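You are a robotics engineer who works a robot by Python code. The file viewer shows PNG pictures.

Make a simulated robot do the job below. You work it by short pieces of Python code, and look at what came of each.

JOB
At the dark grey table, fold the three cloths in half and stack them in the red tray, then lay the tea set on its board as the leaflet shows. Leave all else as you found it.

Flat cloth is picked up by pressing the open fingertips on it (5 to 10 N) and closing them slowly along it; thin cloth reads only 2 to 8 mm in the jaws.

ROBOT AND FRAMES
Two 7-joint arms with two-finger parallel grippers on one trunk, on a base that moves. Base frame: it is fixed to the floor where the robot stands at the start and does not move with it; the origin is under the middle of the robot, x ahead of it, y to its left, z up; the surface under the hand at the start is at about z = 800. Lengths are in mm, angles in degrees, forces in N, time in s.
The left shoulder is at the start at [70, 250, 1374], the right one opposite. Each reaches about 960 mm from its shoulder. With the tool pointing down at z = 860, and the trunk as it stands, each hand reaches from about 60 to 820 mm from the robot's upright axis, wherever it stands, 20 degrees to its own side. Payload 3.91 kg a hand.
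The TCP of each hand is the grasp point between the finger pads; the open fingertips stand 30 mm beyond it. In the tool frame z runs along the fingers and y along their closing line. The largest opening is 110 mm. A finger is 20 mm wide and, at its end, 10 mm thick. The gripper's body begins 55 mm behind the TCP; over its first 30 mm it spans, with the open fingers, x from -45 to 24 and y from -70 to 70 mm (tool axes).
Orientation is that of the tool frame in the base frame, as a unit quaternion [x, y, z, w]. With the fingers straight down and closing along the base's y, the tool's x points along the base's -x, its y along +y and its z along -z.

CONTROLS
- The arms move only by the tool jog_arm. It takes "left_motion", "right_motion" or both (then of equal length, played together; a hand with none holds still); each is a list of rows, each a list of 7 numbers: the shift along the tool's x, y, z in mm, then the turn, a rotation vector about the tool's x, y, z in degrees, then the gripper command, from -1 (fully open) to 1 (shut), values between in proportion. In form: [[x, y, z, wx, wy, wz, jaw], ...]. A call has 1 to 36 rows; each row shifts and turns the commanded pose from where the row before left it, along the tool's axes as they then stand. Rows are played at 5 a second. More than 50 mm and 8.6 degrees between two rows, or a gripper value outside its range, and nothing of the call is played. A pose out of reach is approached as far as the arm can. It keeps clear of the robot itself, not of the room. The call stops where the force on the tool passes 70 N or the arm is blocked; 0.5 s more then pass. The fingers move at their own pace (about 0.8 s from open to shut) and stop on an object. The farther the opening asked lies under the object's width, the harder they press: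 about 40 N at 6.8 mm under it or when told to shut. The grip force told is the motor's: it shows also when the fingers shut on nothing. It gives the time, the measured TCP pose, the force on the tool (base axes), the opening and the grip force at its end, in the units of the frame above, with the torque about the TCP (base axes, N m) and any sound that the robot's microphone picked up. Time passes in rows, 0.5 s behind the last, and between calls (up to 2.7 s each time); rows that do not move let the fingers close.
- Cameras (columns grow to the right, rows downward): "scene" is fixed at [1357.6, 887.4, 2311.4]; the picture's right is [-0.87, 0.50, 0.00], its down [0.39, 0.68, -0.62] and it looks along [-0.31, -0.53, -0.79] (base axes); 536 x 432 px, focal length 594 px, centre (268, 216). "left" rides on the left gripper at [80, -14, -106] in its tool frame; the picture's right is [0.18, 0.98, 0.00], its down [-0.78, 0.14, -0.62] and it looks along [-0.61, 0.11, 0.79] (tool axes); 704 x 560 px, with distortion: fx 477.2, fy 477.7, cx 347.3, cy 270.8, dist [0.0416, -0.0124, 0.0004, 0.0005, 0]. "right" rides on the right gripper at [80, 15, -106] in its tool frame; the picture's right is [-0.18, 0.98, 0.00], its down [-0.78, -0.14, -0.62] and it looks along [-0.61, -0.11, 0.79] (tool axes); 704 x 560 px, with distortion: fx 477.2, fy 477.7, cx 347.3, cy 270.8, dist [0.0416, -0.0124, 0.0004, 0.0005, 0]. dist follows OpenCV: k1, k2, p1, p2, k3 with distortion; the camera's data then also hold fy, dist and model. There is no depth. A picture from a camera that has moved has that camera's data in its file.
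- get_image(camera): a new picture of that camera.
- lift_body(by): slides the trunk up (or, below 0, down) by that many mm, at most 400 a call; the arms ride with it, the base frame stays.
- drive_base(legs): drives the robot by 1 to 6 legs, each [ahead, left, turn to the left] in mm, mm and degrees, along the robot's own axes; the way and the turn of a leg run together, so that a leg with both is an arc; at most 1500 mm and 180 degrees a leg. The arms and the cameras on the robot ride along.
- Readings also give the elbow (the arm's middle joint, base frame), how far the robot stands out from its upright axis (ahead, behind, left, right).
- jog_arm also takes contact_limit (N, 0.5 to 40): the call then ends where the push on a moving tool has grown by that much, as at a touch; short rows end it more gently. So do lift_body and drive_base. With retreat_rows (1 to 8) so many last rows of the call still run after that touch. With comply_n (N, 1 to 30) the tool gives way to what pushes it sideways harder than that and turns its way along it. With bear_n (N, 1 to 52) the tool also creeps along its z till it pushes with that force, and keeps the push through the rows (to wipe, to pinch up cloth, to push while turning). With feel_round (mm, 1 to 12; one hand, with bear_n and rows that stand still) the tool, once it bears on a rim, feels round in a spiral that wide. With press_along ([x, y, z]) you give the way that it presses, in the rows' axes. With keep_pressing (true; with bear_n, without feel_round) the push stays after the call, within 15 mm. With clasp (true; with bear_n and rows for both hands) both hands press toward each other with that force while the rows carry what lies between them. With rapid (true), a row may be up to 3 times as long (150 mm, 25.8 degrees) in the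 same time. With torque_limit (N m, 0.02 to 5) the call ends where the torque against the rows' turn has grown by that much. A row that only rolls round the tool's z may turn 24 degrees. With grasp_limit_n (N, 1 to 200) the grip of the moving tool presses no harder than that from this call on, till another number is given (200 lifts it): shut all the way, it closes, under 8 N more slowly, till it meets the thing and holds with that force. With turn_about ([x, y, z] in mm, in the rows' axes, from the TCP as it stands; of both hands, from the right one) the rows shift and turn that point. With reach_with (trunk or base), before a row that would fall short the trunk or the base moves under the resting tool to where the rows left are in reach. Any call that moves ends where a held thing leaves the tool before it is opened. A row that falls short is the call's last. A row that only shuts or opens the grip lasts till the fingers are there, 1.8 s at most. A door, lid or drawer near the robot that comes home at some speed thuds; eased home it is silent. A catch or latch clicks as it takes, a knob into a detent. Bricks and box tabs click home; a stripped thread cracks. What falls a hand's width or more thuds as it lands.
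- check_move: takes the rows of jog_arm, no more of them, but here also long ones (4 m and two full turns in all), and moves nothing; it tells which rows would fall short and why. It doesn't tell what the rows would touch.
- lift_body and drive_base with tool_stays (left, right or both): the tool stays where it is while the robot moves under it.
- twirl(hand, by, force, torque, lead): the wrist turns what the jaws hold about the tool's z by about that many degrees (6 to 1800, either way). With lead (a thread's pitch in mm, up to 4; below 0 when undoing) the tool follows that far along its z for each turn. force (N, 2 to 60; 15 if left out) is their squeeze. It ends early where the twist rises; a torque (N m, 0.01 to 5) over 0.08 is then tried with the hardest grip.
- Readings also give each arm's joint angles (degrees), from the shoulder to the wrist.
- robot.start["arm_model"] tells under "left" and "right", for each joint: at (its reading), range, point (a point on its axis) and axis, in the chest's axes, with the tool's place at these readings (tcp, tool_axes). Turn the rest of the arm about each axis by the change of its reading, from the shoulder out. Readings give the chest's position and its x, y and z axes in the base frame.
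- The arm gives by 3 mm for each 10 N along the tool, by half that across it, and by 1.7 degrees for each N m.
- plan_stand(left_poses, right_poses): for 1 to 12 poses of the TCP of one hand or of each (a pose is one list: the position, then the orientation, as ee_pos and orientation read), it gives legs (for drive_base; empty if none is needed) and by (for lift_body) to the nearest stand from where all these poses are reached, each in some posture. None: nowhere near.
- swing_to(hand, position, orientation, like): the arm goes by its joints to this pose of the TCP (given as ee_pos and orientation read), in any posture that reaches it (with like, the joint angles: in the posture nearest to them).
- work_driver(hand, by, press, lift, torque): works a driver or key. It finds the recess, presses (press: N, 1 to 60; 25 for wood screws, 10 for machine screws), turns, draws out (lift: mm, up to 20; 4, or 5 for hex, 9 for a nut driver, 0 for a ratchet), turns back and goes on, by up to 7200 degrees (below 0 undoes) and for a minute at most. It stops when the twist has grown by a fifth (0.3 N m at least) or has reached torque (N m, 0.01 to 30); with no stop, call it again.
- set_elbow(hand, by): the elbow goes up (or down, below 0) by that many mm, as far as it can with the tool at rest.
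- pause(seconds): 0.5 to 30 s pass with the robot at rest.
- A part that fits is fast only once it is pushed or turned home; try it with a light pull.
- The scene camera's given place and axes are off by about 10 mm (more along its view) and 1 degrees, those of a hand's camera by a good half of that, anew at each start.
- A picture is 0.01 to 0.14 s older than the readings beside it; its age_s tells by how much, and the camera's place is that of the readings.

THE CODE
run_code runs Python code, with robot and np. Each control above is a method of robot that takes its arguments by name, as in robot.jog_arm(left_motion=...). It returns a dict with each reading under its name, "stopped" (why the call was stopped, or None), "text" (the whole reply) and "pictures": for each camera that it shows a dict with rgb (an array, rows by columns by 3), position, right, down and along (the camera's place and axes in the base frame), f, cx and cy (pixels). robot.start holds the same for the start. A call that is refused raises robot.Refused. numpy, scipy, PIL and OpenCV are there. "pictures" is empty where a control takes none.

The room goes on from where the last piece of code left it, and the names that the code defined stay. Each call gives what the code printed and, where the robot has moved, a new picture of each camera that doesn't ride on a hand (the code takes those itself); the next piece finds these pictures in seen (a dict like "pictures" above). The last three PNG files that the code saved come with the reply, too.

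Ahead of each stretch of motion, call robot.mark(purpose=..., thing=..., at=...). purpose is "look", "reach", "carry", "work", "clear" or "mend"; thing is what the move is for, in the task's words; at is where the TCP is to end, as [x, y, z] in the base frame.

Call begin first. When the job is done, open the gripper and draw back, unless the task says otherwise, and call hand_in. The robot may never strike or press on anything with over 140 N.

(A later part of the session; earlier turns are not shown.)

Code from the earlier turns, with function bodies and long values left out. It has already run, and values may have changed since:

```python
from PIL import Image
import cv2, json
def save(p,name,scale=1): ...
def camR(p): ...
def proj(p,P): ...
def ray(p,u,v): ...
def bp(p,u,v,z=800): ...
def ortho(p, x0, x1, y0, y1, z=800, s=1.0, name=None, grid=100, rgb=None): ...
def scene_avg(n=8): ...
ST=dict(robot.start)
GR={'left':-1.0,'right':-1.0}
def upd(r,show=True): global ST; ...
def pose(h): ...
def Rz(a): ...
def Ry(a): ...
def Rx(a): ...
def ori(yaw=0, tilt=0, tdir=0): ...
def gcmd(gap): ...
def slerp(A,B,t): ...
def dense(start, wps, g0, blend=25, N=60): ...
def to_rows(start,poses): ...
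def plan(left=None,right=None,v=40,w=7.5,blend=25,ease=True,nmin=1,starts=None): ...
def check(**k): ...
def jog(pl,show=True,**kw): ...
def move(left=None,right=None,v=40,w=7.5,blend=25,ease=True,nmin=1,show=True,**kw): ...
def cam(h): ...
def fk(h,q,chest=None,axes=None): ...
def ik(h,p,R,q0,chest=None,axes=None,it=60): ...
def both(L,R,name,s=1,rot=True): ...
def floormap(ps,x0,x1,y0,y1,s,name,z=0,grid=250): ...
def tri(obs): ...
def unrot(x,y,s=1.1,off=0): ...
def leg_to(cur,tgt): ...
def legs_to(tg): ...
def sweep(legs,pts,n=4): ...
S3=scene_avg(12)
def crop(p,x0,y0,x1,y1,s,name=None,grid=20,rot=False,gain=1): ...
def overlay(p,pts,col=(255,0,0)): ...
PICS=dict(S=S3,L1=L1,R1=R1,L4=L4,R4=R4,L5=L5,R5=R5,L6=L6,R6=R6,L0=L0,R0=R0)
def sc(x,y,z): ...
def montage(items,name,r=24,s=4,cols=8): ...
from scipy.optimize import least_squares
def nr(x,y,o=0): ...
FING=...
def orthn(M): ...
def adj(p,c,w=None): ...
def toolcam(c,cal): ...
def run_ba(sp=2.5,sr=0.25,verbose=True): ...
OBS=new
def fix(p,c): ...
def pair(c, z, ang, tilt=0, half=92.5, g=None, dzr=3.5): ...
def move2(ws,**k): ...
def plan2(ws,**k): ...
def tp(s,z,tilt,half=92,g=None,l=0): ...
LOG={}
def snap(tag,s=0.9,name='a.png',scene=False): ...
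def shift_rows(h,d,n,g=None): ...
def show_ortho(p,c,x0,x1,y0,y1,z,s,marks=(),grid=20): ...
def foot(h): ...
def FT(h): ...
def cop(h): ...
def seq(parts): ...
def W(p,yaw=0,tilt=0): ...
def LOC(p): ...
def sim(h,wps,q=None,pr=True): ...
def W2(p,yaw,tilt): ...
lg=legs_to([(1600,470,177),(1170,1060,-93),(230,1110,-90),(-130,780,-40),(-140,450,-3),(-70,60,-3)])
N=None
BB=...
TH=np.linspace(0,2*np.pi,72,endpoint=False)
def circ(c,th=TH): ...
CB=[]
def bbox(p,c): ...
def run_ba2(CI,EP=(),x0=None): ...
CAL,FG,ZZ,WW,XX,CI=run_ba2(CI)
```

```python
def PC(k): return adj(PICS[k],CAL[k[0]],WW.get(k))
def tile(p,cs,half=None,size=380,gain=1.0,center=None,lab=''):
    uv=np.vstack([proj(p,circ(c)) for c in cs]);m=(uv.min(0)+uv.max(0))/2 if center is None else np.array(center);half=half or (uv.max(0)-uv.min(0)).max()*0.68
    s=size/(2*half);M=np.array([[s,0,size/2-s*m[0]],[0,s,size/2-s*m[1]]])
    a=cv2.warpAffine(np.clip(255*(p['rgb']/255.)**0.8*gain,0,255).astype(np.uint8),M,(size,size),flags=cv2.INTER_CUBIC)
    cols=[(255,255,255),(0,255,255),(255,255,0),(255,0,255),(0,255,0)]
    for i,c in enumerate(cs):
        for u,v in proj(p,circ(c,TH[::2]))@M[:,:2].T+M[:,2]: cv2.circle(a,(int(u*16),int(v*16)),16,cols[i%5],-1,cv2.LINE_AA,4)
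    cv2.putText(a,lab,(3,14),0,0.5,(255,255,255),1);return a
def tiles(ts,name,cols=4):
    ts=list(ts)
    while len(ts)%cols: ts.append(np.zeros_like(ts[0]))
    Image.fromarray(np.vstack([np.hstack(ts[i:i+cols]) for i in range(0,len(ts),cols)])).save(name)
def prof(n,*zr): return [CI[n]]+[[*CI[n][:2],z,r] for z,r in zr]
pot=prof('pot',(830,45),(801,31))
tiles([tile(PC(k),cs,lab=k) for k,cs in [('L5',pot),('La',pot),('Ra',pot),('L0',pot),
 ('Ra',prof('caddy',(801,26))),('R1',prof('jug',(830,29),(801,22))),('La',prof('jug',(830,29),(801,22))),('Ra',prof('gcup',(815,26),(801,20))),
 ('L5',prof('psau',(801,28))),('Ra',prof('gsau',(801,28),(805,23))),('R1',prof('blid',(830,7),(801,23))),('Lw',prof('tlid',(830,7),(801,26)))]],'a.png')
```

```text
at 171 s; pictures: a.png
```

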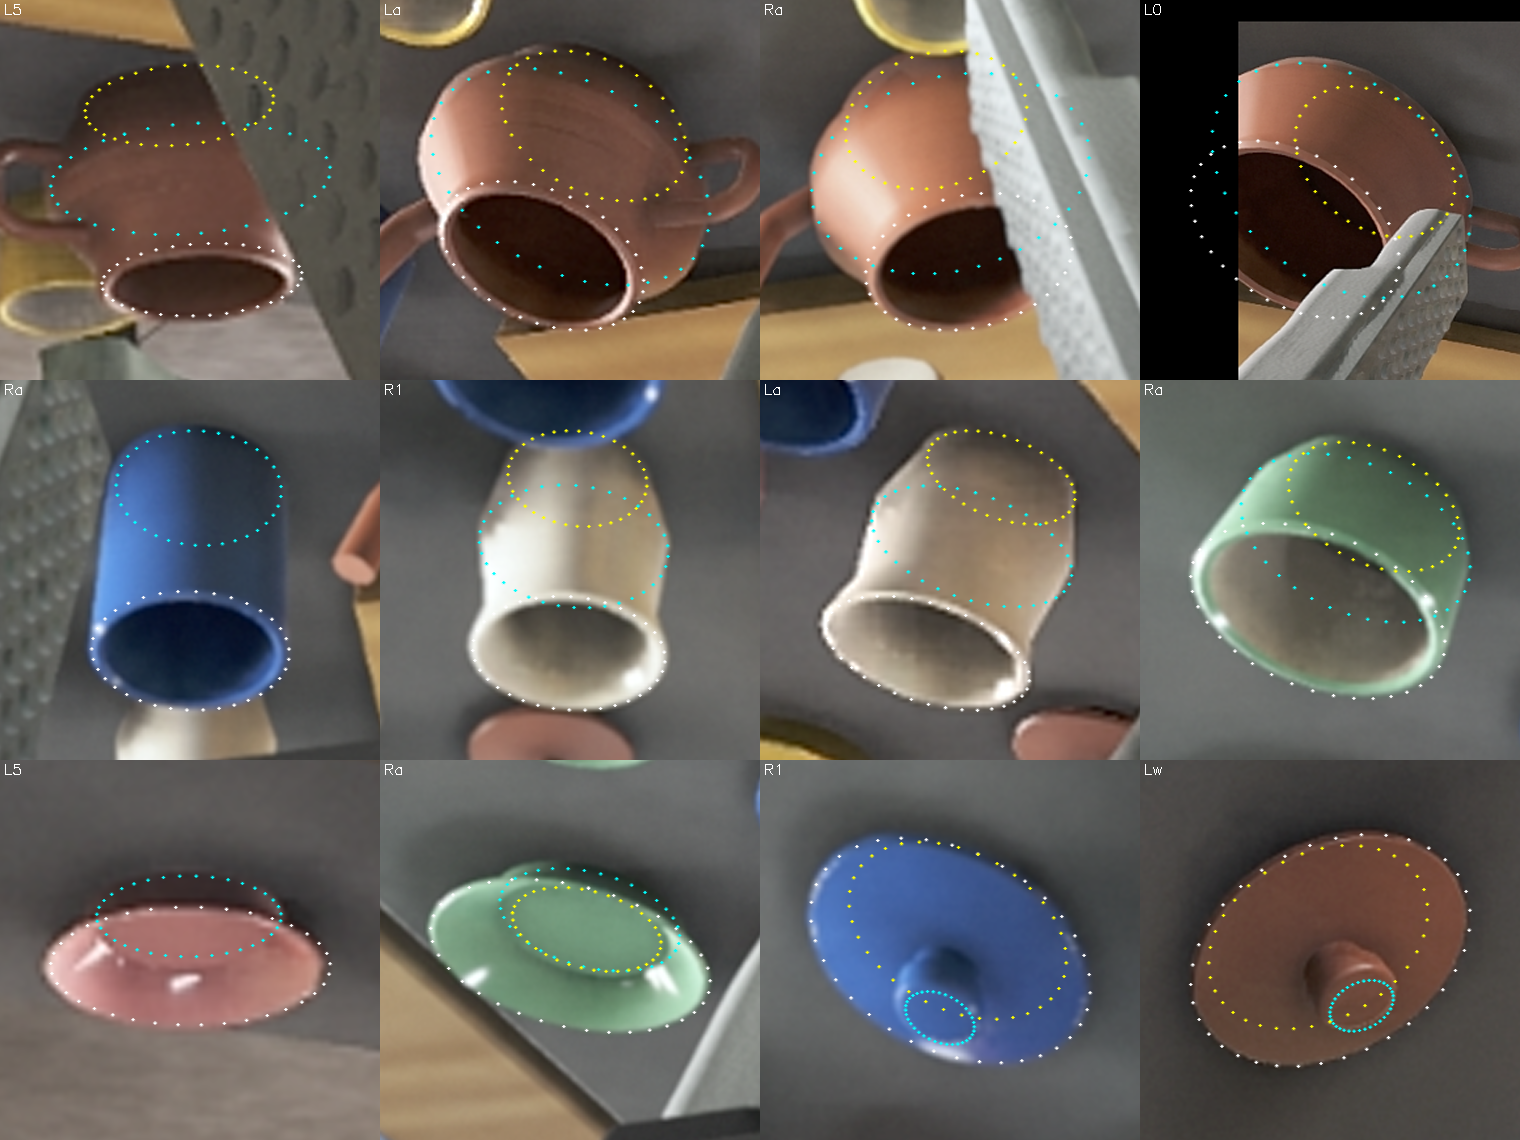

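```python
from scipy.ndimage import map_coordinates
PROF=dict(caddy=[(0,26),(3,27),(64.5,27.6)],pot=[(0,32),(26,45.5),(65.3,31.4)],jug=[(0,22),(30,29),(70.2,28.3)],cup=[(0,20),(14,26),(42,27)],sau=[(0,28.5),(16.8,42.1)],blid=[(0,23),(7.7,29.2),(27,8)],tlid=[(0,26),(7.2,32.5),(27,8)])
KIND=dict(caddy='caddy',pot='pot',jug='jug',pcup='cup',gcup='cup',ycup='cup',psau='sau',gsau='sau',ysau='sau',blid='blid',tlid='tlid')
Z0=801.6
def hull(m,p,pts,grow=0):
    uv=proj(p,np.array(pts)).astype(np.float32);h=cv2.convexHull(uv).round().astype(np.int32);cv2.fillConvexPoly(m,h,1)
    if grow: cv2.polylines(m,[h],True,1,2*grow)
def omask(p,kind,base,m=None,grow=3):
    m=np.zeros(p['rgb'].shape[:2],np.uint8) if m is None else m
    pr=PROF[kind]
    for a,b in zip(pr[:-1],pr[1:]): hull(m,p,np.vstack([circ([base[0],base[1],base[2]+h,r]) for h,r in(a,b)]),grow)
    return m
def hmask(p,h='right'):
    m=np.zeros(p['rgb'].shape[:2],np.uint8);P,R=pose(h);g=ST[h+'_finger_gap']/2
    for s in(-1,1):
        hull(m,p,[P+R.apply([x,s*(g+y),z]) for x in(-10.5,10.5) for y,z in((0,30),(11,30),(0,8),(12,8))],5)
        hull(m,p,[P+R.apply([x,s*(g+y),z]) for x in(-12,12) for y,z in((0,12),(16,12),(0,-50),(24,-50))],5)
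    cv2.fillConvexPoly(m,np.array([[0,362],[704,272],[704,560],[0,560]]),1);return m
def fitc(p,cs,mask,rng=7,dz=False):
    img=cv2.GaussianBlur(np.sqrt(p['rgb'].astype(np.float32)),(0,0),0.9)
    gx=cv2.Sobel(img,cv2.CV_32F,1,0)/8;gy=cv2.Sobel(img,cv2.CV_32F,0,1)/8
    th=np.linspace(0,2*np.pi,120,endpoint=False);P=np.vstack([circ(c,th) for c in cs])
    T=np.vstack([proj(p,circ(c,th+0.01))-proj(p,circ(c,th)) for c in cs]);Nn=np.stack([T[:,1],-T[:,0]],1);Nn/=np.linalg.norm(Nn,axis=1)[:,None]
    def sc_(D):
        uv=proj(p,P[None]+D[:,None]).astype(np.float32);u,v=uv[...,0].copy(),uv[...,1].copy()
        ok=(cv2.remap(mask,u,v,cv2.INTER_NEAREST,borderValue=1)==0)&(u>3)&(v>3)&(u<700)
        g=np.linalg.norm(cv2.remap(gx,u,v,cv2.INTER_LINEAR)*Nn[None,:,0,None]+cv2.remap(gy,u,v,cv2.INTER_LINEAR)*Nn[None,:,1,None],axis=2)
        return (np.sqrt(np.minimum(g,1.5))*ok).sum(1)/(ok.sum(1)+8),ok.mean(1)
    best=np.zeros(3)
    for r,st in((rng,0.5),(0.6,0.1)):
        a=np.arange(-r,r+1e-6,st);zs=(np.arange(-4,4.1,1) if st==0.5 else np.arange(-.8,.81,.2)) if dz else [0]
        D=np.array([[x,y,z] for x in a for y in a for z in zs])+best;s,f=sc_(D);i=s.argmax();best=D[i]
    return best,round(float(s[i]),2),round(float(f[i]),2)
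def look(tag):
    R=cam('right');LOG[tag]=(None,R,None,dict(ST));return fix(R,'R')
def shifted(cs,d): return [[c[0]+d[0],c[1]+d[1],c[2]+d[2],c[3]] for c in cs]
def rimc(n,xy=None,zb=Z0):
    k=KIND[n];xy=CI[n][:2] if xy is None else xy
    h,r=PROF[k][1] if 'lid' in k else PROF[k][-1]
    return [[xy[0],xy[1],zb+h,r]]
def find(n,tag,rng=7,dz=False):
    p=look(tag);cs=rimc(n,zb=Z0+1.5);d,s,f=fitc(p,cs,hmask(p),rng,dz);print(n,'offset',d.round(1),'score',s,'seen',f)
    return p,shifted(cs,d)
def rmove(wps,**k): return move(right=wps,**k)
def brief():
    print('t',ST['t'],ST['stopped'],ST['right_ee_pos'],'F',ST['right_force'],'gap',ST['right_finger_gap'],ST['right_grasp_force'],'elb',ST['right_elbow'],'chest z',ST['chest position'][2],[l for l in ST['text'].split('\n') if l.strip() and not l.startswith(('t:','left','right_','right joints','trunk travel','robot x','stands out','chest '))])
# the pot's spout direction
Rb_=PC('Rb');print('spout',tri([(Rb_,*nr(1023,110,704)),(PC('Ra'),*nr(1156,290,704)),(PC('La'),*nr(108,173))]),'handle',bp(Rb_,*nr(1328,33,704),838).round(),bp(PC('La'),*nr(249,135),838).round())
x,y=CI['caddy'][:2]
c=robot.check_move(**plan(right=[([x,y,930],ori(87)),([x,y,850],None),([x,y,970],None),([689,114,970],None),([689,114,860],None)]));print(c['text'])
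robot.mark(purpose='reach',thing='blue caddy',at=[x,y,850])
r=rmove([([x,y,975],ori(75),gcmd(76)),([x,y,930],ori(87))],show=False);brief()
p,cs=find('caddy','caddy_h');tiles([tile(p,cs,size=500),cv2.resize(np.where(hmask(p)[...,None]>0,p['rgb']//2+100,p['rgb']).astype(np.uint8),(500,500))],'a.png',2)
```

```text
spout (array([ 539.263228  , -193.91320394,  863.6471097 ]), [0.4, 0.3, 0.3]) handle [551. -46. 838.] [550. -50. 838.]
every row is in reach
t 175.1 None [561.6, -245.5, 929.7] F [-0.4, 1.0, -0.2] gap 75.4 0.1 elb [327.9, -533.1, 1153.9] chest z 1263.5 []
caddy offset [2.1 0.4 0. ] score 0.87 seen 1.0
at 175 s; pictures: scene, a.png
```

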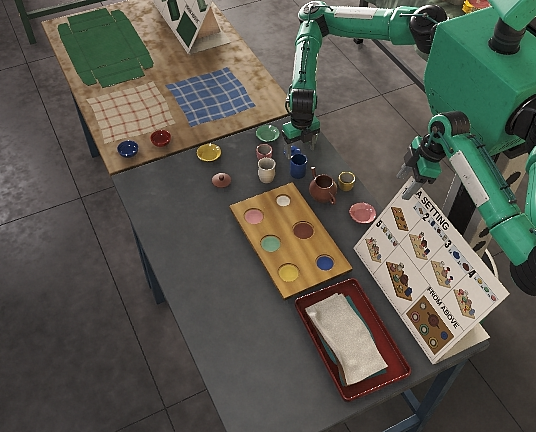

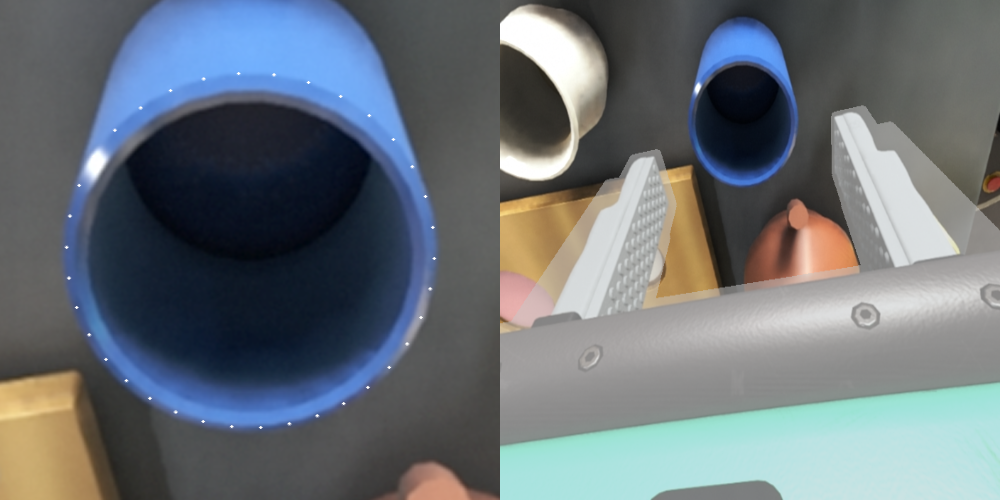

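```python
NAME=dict(caddy='blue caddy',pot='teapot',jug='white jug',pcup='pink cup',gcup='green cup',ycup='yellow cup',psau='pink saucer',gsau='green saucer',ysau='yellow saucer',blid='blue lid',tlid='teapot lid')
HELD={}
def grip(n,xy,z,yaw,force=20,zv=None):
    robot.mark(purpose='reach',thing=NAME[n],at=[float(xy[0]),float(xy[1]),z])
    z0=pose('right')[0][2]
    r=rmove([([xy[0],xy[1],zv or z0-20],ori(yaw)),([xy[0],xy[1],z],None)],v=28,show=False,blend=10)
    if r['stopped']: brief();return False
    r=jog(dict(right_motion=[[0,0,0,0,0,0,1]]),show=False,grasp_limit_n=force);brief()
    P,R=pose('right');HELD[n]=R.inv().apply(np.array([xy[0],xy[1],Z0+1.5])-P);return r['stopped'] is None
def heldfit(n,p,rng=4,dz=False):
    P,R=pose('right');b=P+R.apply(HELD[n]);cs=rimc(n,b[:2],b[2]);d,s,f=fitc(p,cs,hmask(p),rng,dz)
    b=b+d;print('held',n,'shift',d.round(1),s,f,'base-TCP',(b-P).round(1));return b,shifted(cs,d)
def holefit(hn,n,b,p,rng=7,extra=()):
    m=omask(p,KIND[n],b,hmask(p),4)
    for k,bb in extra: omask(p,k,bb,m,4)
    cs=[[*CI[hn][:2],CI[hn][2]+1.5,CI[hn][3]]];d,s,f=fitc(p,cs,m,rng);print('hole',hn,'offset',d.round(1),s,f);return shifted(cs,d)
ok=grip('caddy',cs[0][:2],850,87)
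if ok and 45<ST['right_finger_gap']<60:
    hx,hy=CI['hblue'][:2]+[2,0]
    robot.mark(purpose='carry',thing='blue caddy to the blue hollow',at=[hx,hy,858])
    P=pose('right')[0]
    r=rmove([([P[0],P[1],945],None),([640,-100,955],None),([hx,hy,950],None),([hx,hy,916],None)],blend=40,show=False);brief()
    p=look('caddy_o');b,c1=heldfit('caddy',p);c2=holefit('hblue','caddy',b,p)
    tiles([tile(p,c1,size=500),tile(p,c2,size=500),cv2.resize(p['rgb'],(500,500))],'a.png',3)
```

```text
t 177.8 None [564.4, -245.6, 850.3] F [-0.6, 0.8, -0.2] gap 55.7 19.6 elb [326.0, -521.9, 1123.0] chest z 1263.5 []
t 181.8 None [692.3, 113.2, 914.3] F [-0.5, 1.0, -1.2] gap 55.7 19.4 elb [521.9, -220.0, 1109.0] chest z 1262.9 []
held caddy shift [2.5 2.9 0. ] 0.94 0.26 base-TCP [  1.4   2.6 -47.2]
hole hblue offset [4.7 0.3 0. ] 0.99 0.53
at 182 s; pictures: scene, a.png
```

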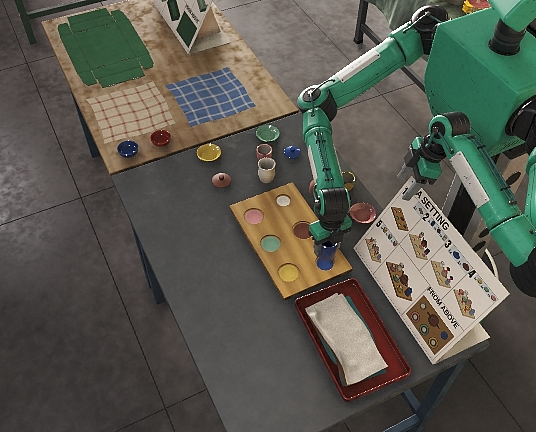

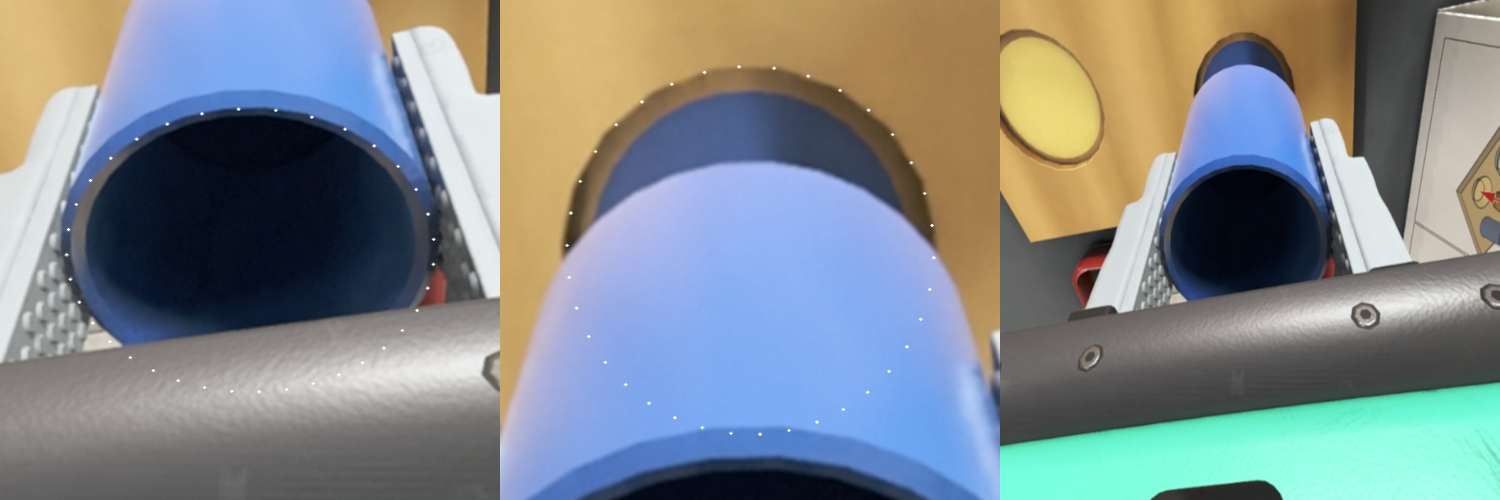

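```python
P,R=pose('right');b0=P+R.apply(HELD['caddy'])
def body(b,lst): return [[b[0],b[1],b[2]+h,r] for h,r in lst]
m=hmask(p)
for lst in ([(64.5,27.6),(64.5,25.2)],[(64.5,27.6),(64.5,25.2),(62,23.7)],[(0,26)],[(0,25)],[(0,27)]):
    d,s,f=fitc(p,body(b0,lst),m,3);print(lst,(b0+d-P).round(1),s,f)
d,s,f=fitc(p,body(b0,[(64.5,27.6),(64.5,25.2)]),m,3);b=b0+d
tiles([tile(p,body(b,[(64.5,27.6),(64.5,25.2),(0,26)]),size=700,half=170),tile(p,c2+[[c2[0][0],c2[0][1],813.5,25.5]]+body(b,[(0,26)]),size=700)],'a.png',2)
```

```text
[(64.5, 27.6), (64.5, 25.2)] [  0.5  -0.  -47.2] 0.85 0.3
[(64.5, 27.6), (64.5, 25.2), (62, 23.7)] [  0.5  -0.  -47.2] 0.84 0.37
[(0, 26)] [ -0.   -2.7 -47.2] 0.6 1.0
[(0, 25)] [ -1.2  -3.3 -47.2] 0.54 1.0
[(0, 27)] [  0.9  -1.7 -47.2] 0.68 1.0
at 182 s; pictures: a.png
```

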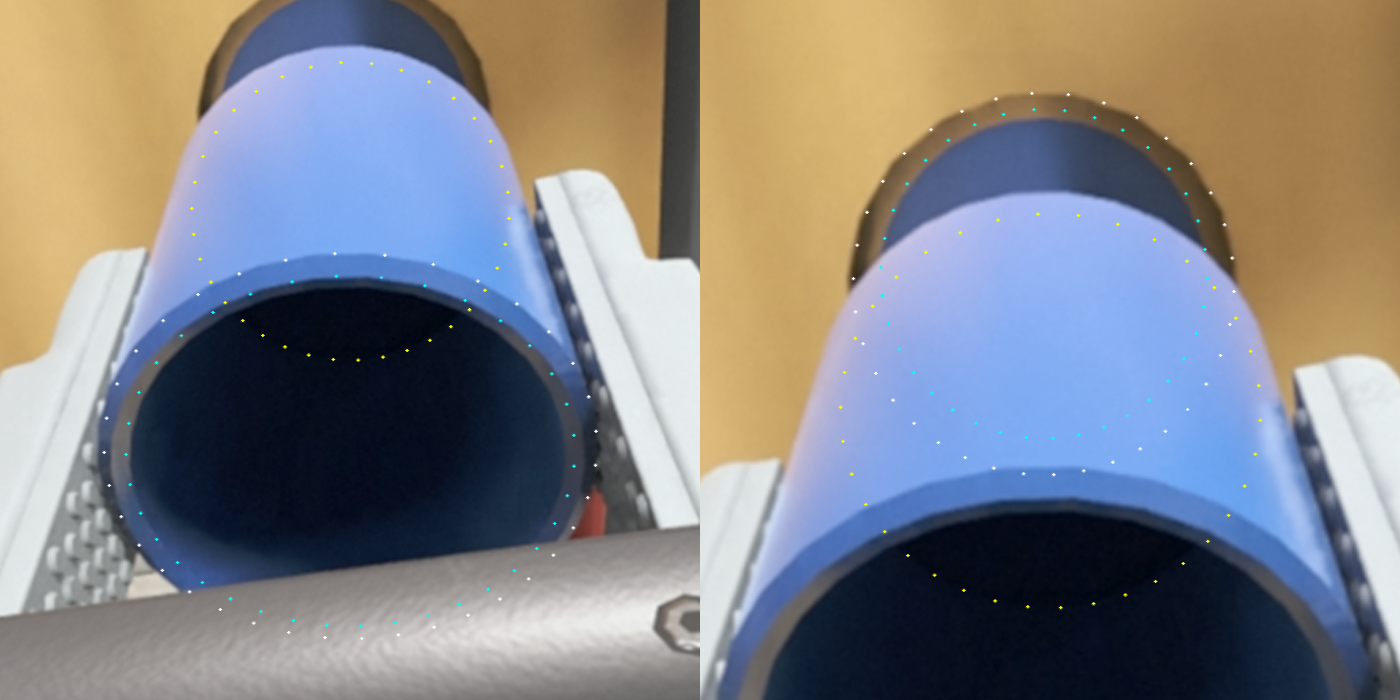

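```python
def lower(n,xy,zfast,zmin,yaw=None,lim=3.5):
    robot.mark(purpose='carry',thing=NAME[n]+' into its place',at=[float(xy[0]),float(xy[1]),zmin+5])
    P,R=pose('right');Rr=ori(yaw) if yaw is not None else None
    r=rmove([([xy[0],xy[1],max(zfast+4,P[2]-18)],Rr),([xy[0],xy[1],zfast],None)],v=20,blend=6,show=False)
    P=pose('right')[0];f0=ST['right_force'];print('pre',P.round(1),f0)
    if r['stopped']: brief();return
    r=rmove([([xy[0],xy[1],zmin],Rr)],v=2.5,ease=False,show=False,contact_limit=lim);brief();print('torque',ST['right_wrist_torque'])
lower('caddy',(693.2,114.6),874,853,87)
p=look('caddy_d');P,R=pose('right');b=P+[0.8,-0.7,-47.2]
tiles([tile(p,body(b,[(64.5,27.6),(0,28)])+c2,size=600,half=190)],'a.png',1)
```

```text
pre [693.7 114.  873.4] [-0.2, 1.0, -1.2]
t 184.5 stopped in row 6 (right hand): the force on the tool changed by as much as was asked; the commanded pose now lies on the row's line, as far along as the tool got [693.1, 114.9, 864.7] F [-0.5, 0.0, 0.1] gap 55.7 19.0 elb [512.9, -210.7, 1086.0] chest z 1262.9 ["stopped in row 6 (right hand): the force on the tool changed by as much as was asked; the commanded pose now lies on the row's line, as far along as the tool got"]
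torque [0.01, 0.01, 0.01]
at 184 s; pictures: scene, a.png
```

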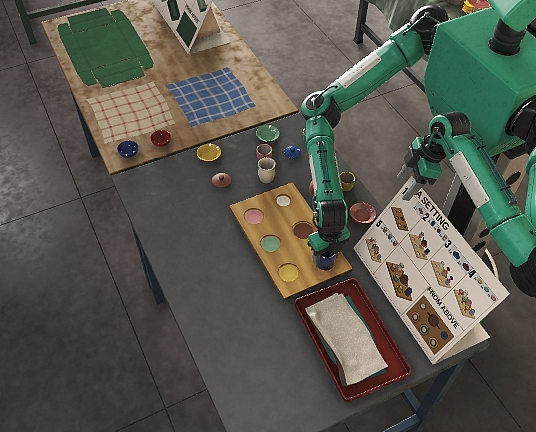

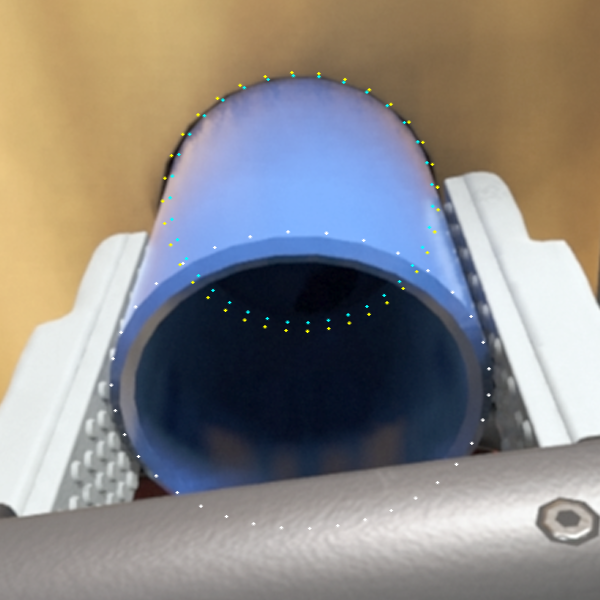

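```python
def score(p,c,th=np.linspace(0,2*np.pi,90,endpoint=False)):
    img=cv2.GaussianBlur(np.sqrt(p['rgb'].astype(np.float32)),(0,0),0.7)
    return img
ts=[]
po=fix(LOG['caddy_o'][1],'R')
for k,hn in (('R1','hwhite'),('Lb','hbrown'),('L5','hyellow'),('R1','hblue')):
    c=CI[hn];ts.append(tile(PC(k),[c,[c[0],c[1],c[2]-4,c[3]-4]],lab=k))
ts.append(tile(po,[CI['hyellow']+[4.7,0.3,1.5,0],CI['hyellow']+[4.7,0.3,1.5-4,-4]],lab='o'))
for k,kn in (('L5','k1'),('Rb','k3'),('L4','k1')):
    X=XX[kn];ts.append(tile(PC(k),[[X[0],X[1],818.4,0.1],[X[0],X[1],801.6,0.1]],half=35,lab=k))
tiles(ts,'a.png',4)
```

```text
at 184 s; pictures: a.png
```

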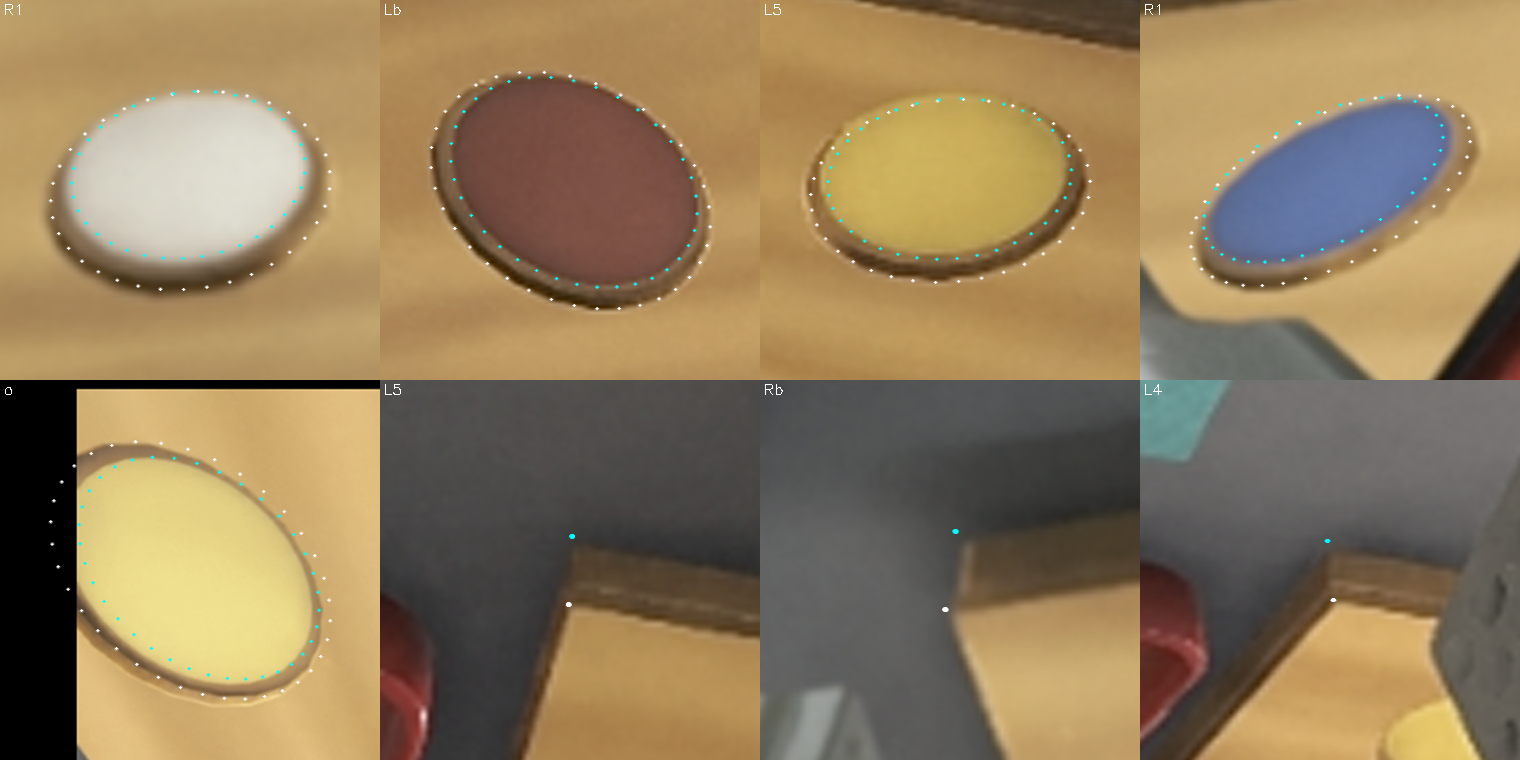

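```python
def release(n,gap,zup,yaw=None,g2=None):
    P,R=pose('right');robot.mark(purpose='clear',thing=NAME[n],at=[P[0],P[1],zup])
    rows=[[0,0,0,0,0,0,gcmd(gap)]]*3;GR['right']=gcmd(gap)
    pl=plan(right=[([P[0],P[1],zup-15],None),([P[0],P[1],zup],None,None if g2 is None else gcmd(g2))],v=35)
    r=jog(dict(right_motion=rows+pl['right_motion']),show=False);brief()
print(LOG['caddy_o'][3]['right_wrist_torque'])
release('caddy',72,935)
p=look('caddy_r');b=np.array([694.0,114.2,817.5]);cs=body(b,[(64.5,27.6),(64.5,25.2)]);d,s,f=fitc(p,cs,hmask(p),6,True);print(d.round(1),s,f)
m=omask(p,'caddy',b,hmask(p),3);d2,s,f=fitc(p,c2,m,3);print('hole',np.array(shifted(c2,d2)).round(1),s,f)
tiles([tile(p,shifted(cs,d)+shifted(c2,d2),size=600)],'a.png',1)
```

```text
[-0.13, -0.05, 0.02]
t 186.5 None [693.2, 114.6, 935.8] F [-0.1, 0.5, -0.2] gap 71.6 0.1 elb [525.0, -219.1, 1114.9] chest z 1262.9 []
[-0.5 -0.8 -0. ] 0.94 1.0
hole [[694.2 114.7 819.9  29. ]] 1.01 0.38
at 187 s; pictures: scene, a.png
```

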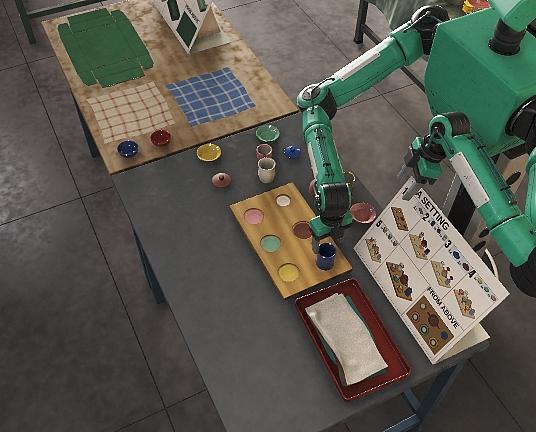

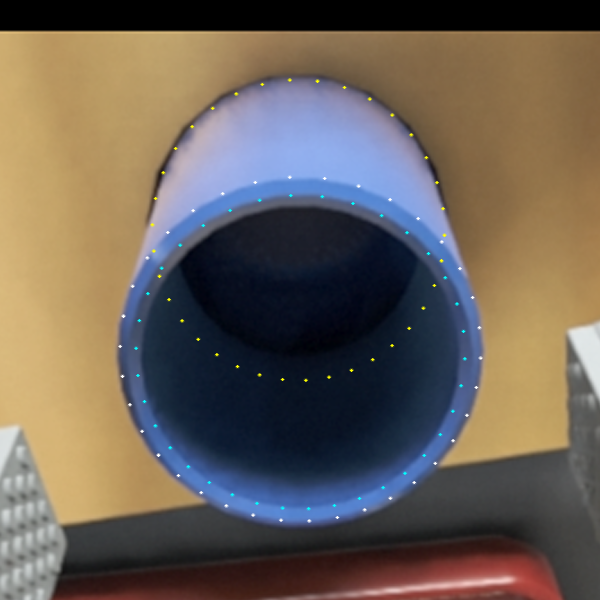

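```python
PLACED={'caddy':np.array([693.6,113.7,817.5])}
x,y=CI['pot'][:2]+[2,0.3]
robot.mark(purpose='reach',thing='teapot',at=[x,y,843])
r=rmove([([640,20,955],ori(105),gcmd(95)),([x,y,935],ori(130),-1)],blend=40,show=False);brief()
p=look('pot_h');cs=body([*CI['pot'][:2],Z0+1.5],[(65.3,31.4),(65.3,28.5)]);d,s,f=fitc(p,cs,hmask(p),6,True);print(d.round(1),s,f)
bp_=np.array([*CI['pot'][:2],Z0+1.5])+d
d2,s,f=fitc(p,body(bp_,[(26,45.5)]),hmask(p),3);print('belly',d2.round(1),s,f)
tiles([tile(p,shifted(cs,d)+body(bp_,[(26,45.5)]),size=600),show_ortho(LOG['pot_h'][1],'R',425,625,-220,-20,843,3,foot('right'),50)[:600,:600]],'a.png',2)
```

```text
t 189.3 None [543.9, -120.6, 934.8] F [-0.2, 0.2, -0.2] gap 108.5 0.1 elb [410.9, -466.9, 1132.9] chest z 1262.3 []
[ 1.6  2.5 -4.8] 0.87 1.0
belly [-3.6  0.5  0. ] 0.73 0.82
at 189 s; pictures: scene, a.png
```

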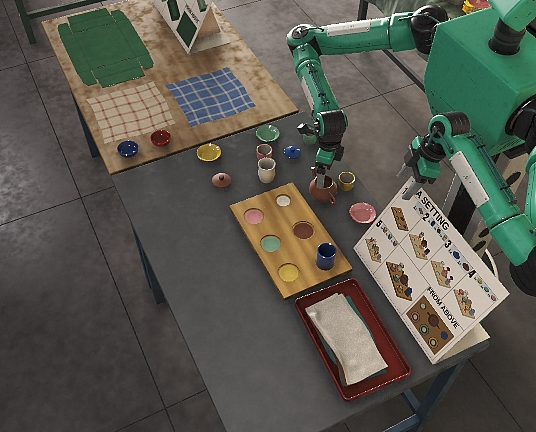

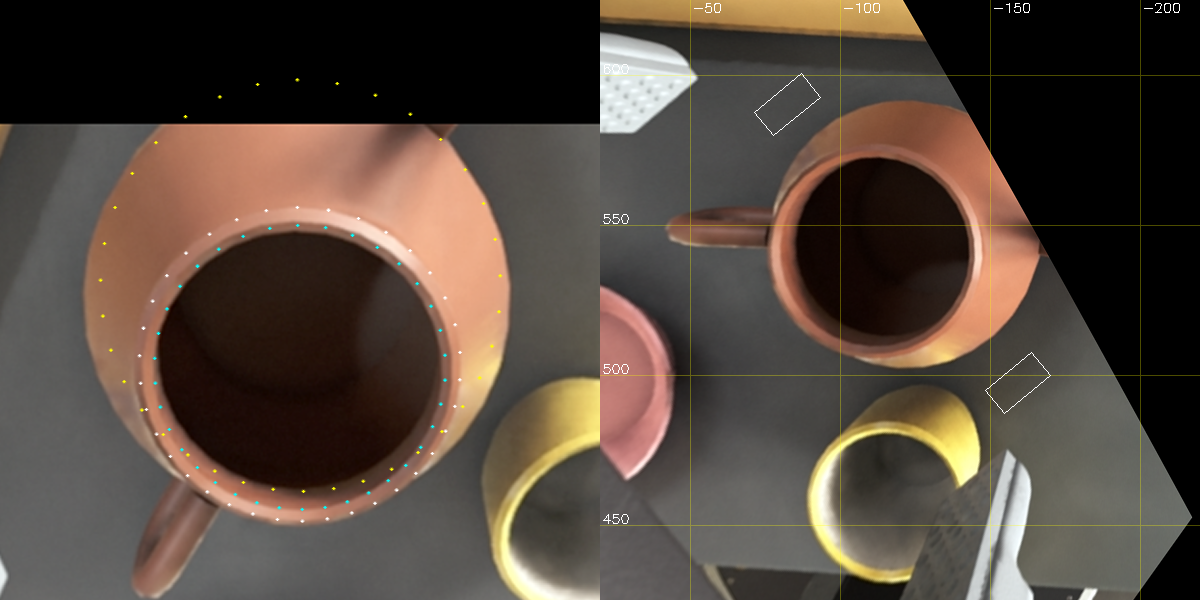

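```python
m=hmask(p);b0=np.array([*CI['pot'][:2],Z0+1.5])
for ro in (30.6,31,31.4):
  for ri in (27.6,28.1):
    d,s,f=fitc(p,body(b0,[(65.3,ro),(65.3,ri)]),m,4);print(ro,ri,d.round(1),s)
d,s,f=fitc(p,body(b0,[(65.3,31),(65.3,28.1)]),m,4);bp_=b0+d
pr=[(65.3,31),(38,44),(30,46),(22,44)]
bq=[*CI['pot'][:2],Z0]
tiles([tile(p,body(bp_,pr),size=500),tile(PC('La'),body(bq,pr),size=500),tile(PC('R1'),body(bq,pr),size=500),tile(PC('Rb'),body(bq,pr),size=500),tile(PC('Ra'),body(bq,pr),size=500),tile(fix(LOG['caddy_h'][1],'R'),body(bp_,pr),size=500)],'a.png',3)
```

```text
30.6 27.6 [2.8 1.4 0. ] 0.91
30.6 28.1 [2.3 0.7 0. ] 0.86
31 27.6 [2.7 1.4 0. ] 0.95
31 28.1 [1.9 0.5 0. ] 0.82
31.4 27.6 [2.7 1.4 0. ] 0.9
31.4 28.1 [2.  0.2 0. ] 0.8
at 189 s; pictures: a.png
```

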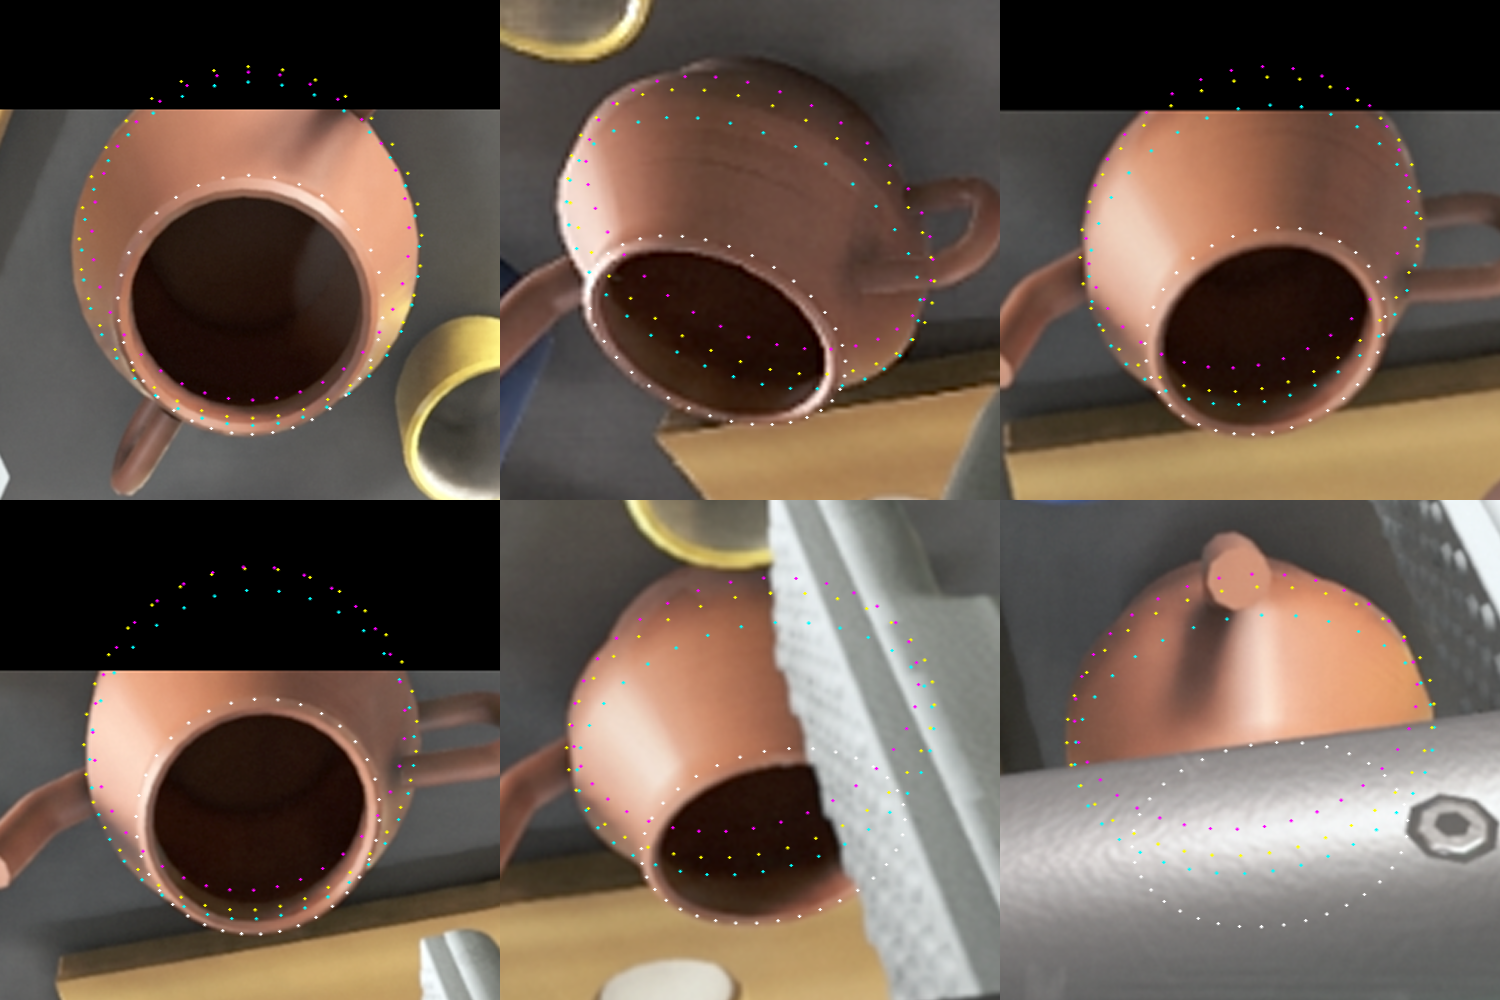

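```python
PROF['pot']=[(0,32),(28,46.8),(65.3,31)]
RIM=dict(caddy=[(64.5,27.6),(64.5,25.2)],pot=[(65.3,31),(65.3,27.6)])
ok=grip('pot',(546.2,-120.7),848,130,28)
if ok and 85<ST['right_finger_gap']<100:
    hx,hy=CI['hbrown'][:2]+[4.3,0.5]
    robot.mark(purpose='carry',thing='teapot to the brown hollow',at=[hx,hy,862])
    P=pose('right')[0]
    r=rmove([([P[0],P[1],915],None),([hx,hy,915],None)],blend=25,v=30,show=False);brief()
    p=look('pot_o');P,R=pose('right');b=P+R.apply(HELD['pot']);m=hmask(p)
    d,s,f=fitc(p,body(b,RIM['pot']),m,3);print('rim',(b+d-P).round(1),s,f)
    d1,s,f=fitc(p,body(b,[(28,46.8)]),m,3);print('belly',(b+d1-P).round(1),s,f)
    b=b+d;c2=holefit('hbrown','pot',b,p);c3=holefit('hwhite','pot',b,p);c4=holefit('hgreen','pot',b,p)
    tiles([tile(p,body(b,RIM['pot']+[(28,46.8)])+c2+c3+c4,size=900,half=352,center=(352,280))],'a.png',1)
```

```text
t 192.3 None [546.1, -120.4, 848.6] F [-0.2, -0.6, 1.9] gap 87.0 23.8 elb [401.9, -458.1, 1100.0] chest z 1263.3 []
t 195.0 None [686.0, -19.9, 914.9] F [-0.2, 0.3, -2.0] gap 87.0 24.0 elb [498.1, -342.0, 1124.9] chest z 1262.6 []
rim [ -0.8   1.  -45.5] 0.81 0.53
belly [ -0.8   0.3 -45.5] 0.54 0.64
hole hbrown offset [4.9 0.5 0. ] 0.91 0.22
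hole hwhite offset [-7.6 -7.6  0. ] 0.0 0.0
hole hgreen offset [5.9 1.7 0. ] 0.8 0.23
at 195 s; pictures: scene, a.png
```

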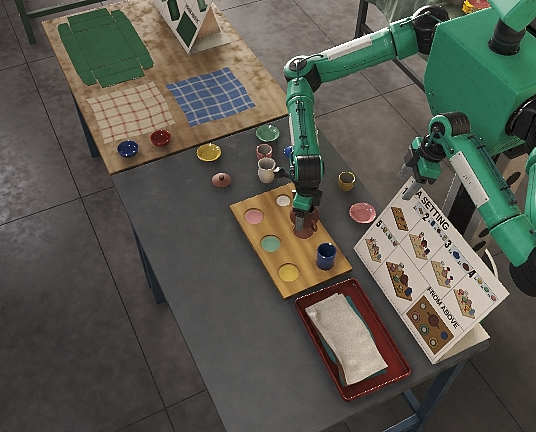

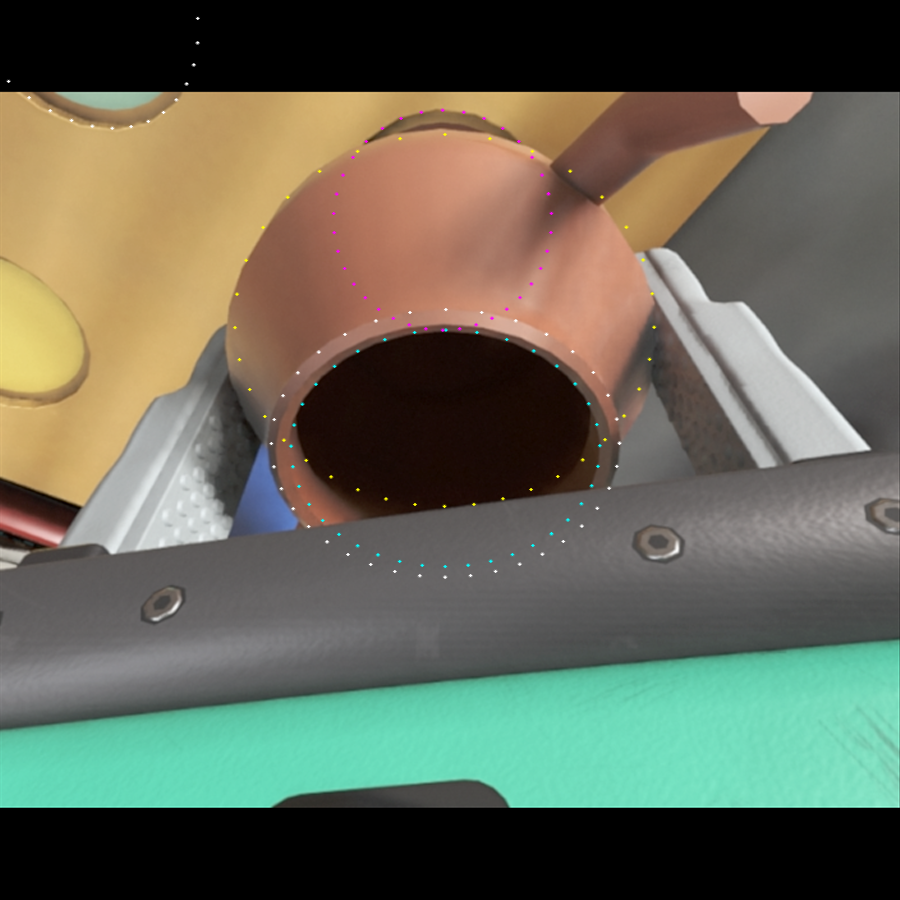

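```python
lower('pot',(686.9,-20.2),871,852,130,lim=4)
```

```text
pre [686.8 -20.9 871.1] [-0.4, 0.2, -2.2]
t 197.5 stopped in row 4 (right hand): the force on the tool changed by as much as was asked; the commanded pose now lies on the row's line, as far along as the tool got [687.0, -20.4, 867.3] F [-0.4, -0.3, -1.9] gap 87.0 23.5 elb [491.0, -335.2, 1103.0] chest z 1262.5 ["stopped in row 4 (right hand): the force on the tool changed by as much as was asked; the commanded pose now lies on the row's line, as far along as the tool got"]
torque [0.01, 0.06, -0.01]
at 198 s; pictures: scene
```

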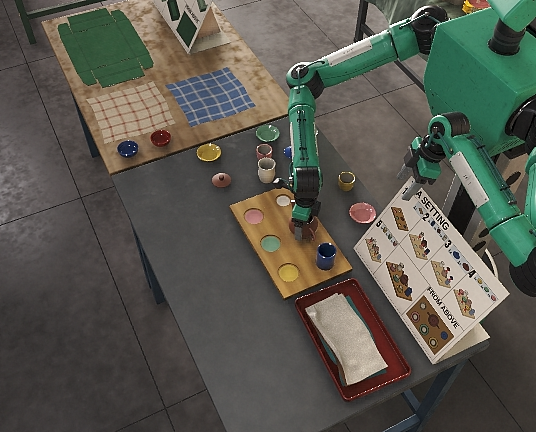

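```python
p=look('pot_d');P,R=pose('right');b=P+R.apply(HELD['pot']);m=hmask(p)
d,s,f=fitc(p,body(b,RIM['pot']),m,3);print('rim',(b+d-P).round(1),s,f,LOG['pot_o'][3]['right_wrist_torque'])
B0={'right':(np.array([-0.3,0.2,0.0]),np.array(ST['right_wrist_torque']))}
r=rmove([([686.9,-20.2,857],None)],v=1.5,ease=False,show=False,contact_limit=6);brief();print(ST['right_wrist_torque'])
p2=look('pot_d2');P,R=pose('right');b2=P+R.apply(HELD['pot'])
d,s,f=fitc(p2,body(b2,RIM['pot']),hmask(p2),3);print('rim',(b2+d-P).round(1),s,f)
tiles([tile(q,body(bb,RIM['pot']+[(28,46.8)]),size=700,half=352,center=(352,280)) for q,bb in((p,b),(p2,b2))],'a.png',2)
```

```text
rim [ -0.7   1.  -45.5] 0.78 0.53 [-0.05, -0.02, 0.0]
t 199.3 stopped in row 6 (right hand): the force on the tool changed by as much as was asked; the commanded pose now lies on the row's line, as far along as the tool got [686.2, -20.8, 863.7] F [-1.9, 0.7, -0.3] gap 87.0 23.6 elb [489.9, -334.9, 1101.0] chest z 1262.5 ["stopped in row 6 (right hand): the force on the tool changed by as much as was asked; the commanded pose now lies on the row's line, as far along as the tool got"]
[0.05, 0.13, 0.01]
rim [ -0.1   0.8 -45.5] 0.78 0.53
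at 199 s; pictures: scene, a.png
```

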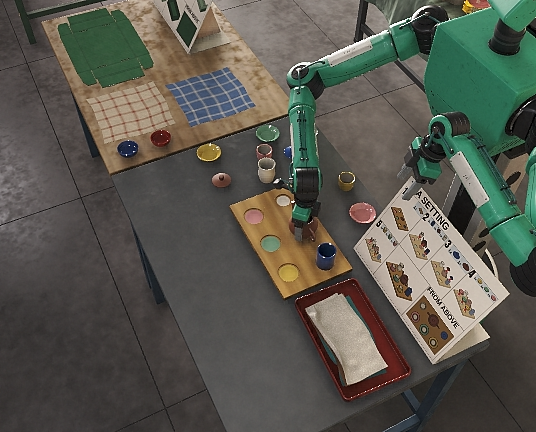

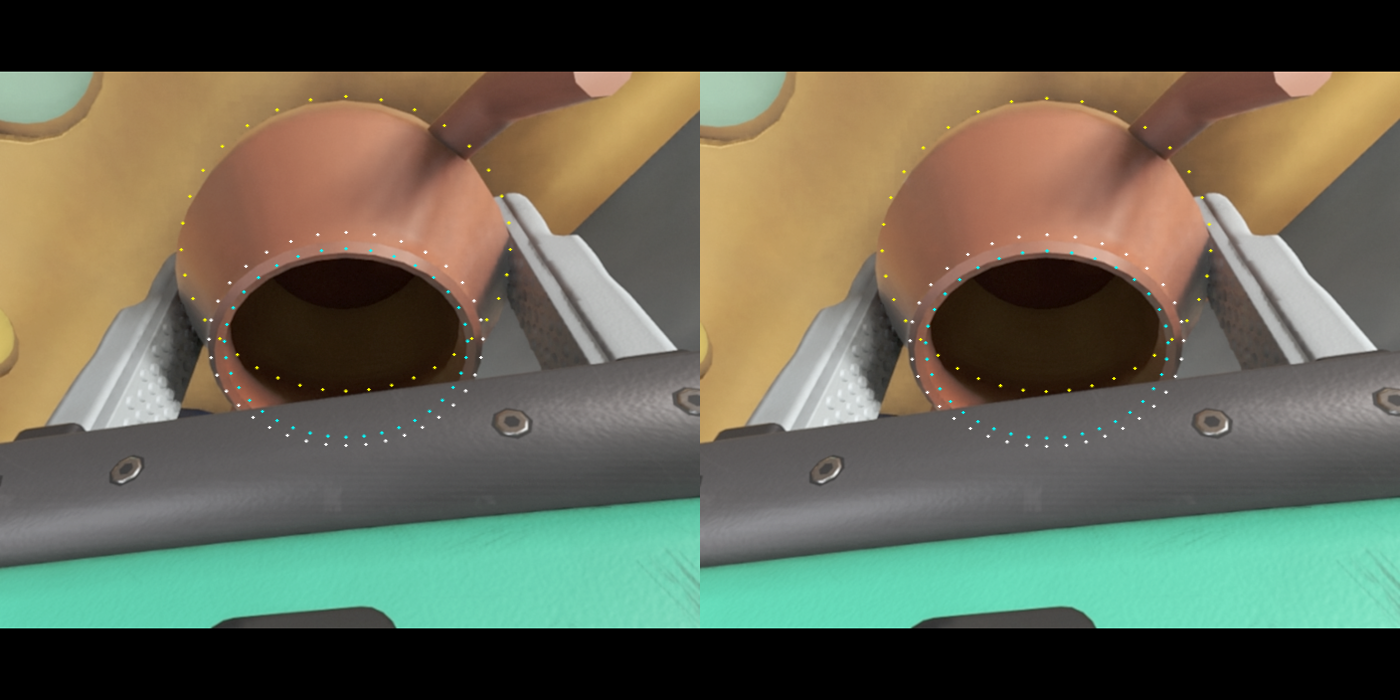

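```python
robot.mark(purpose='carry',thing='teapot into its place',at=[685.5,-20.5,861])
r=jog(dict(right_motion=shift_rows('right',[-1,0,0],1)+[[0,0,0,0,0,0,1]]*4),show=False,bear_n=4);brief();print(ST['right_wrist_torque'])
```

```text
t 200.4 None [686.1, -20.8, 863.7] F [0.9, -0.2, 2.7] gap 87.0 23.8 elb [489.9, -334.9, 1101.0] chest z 1262.6 []
[0.05, 0.09, 0.0]
at 200 s; pictures: scene
```

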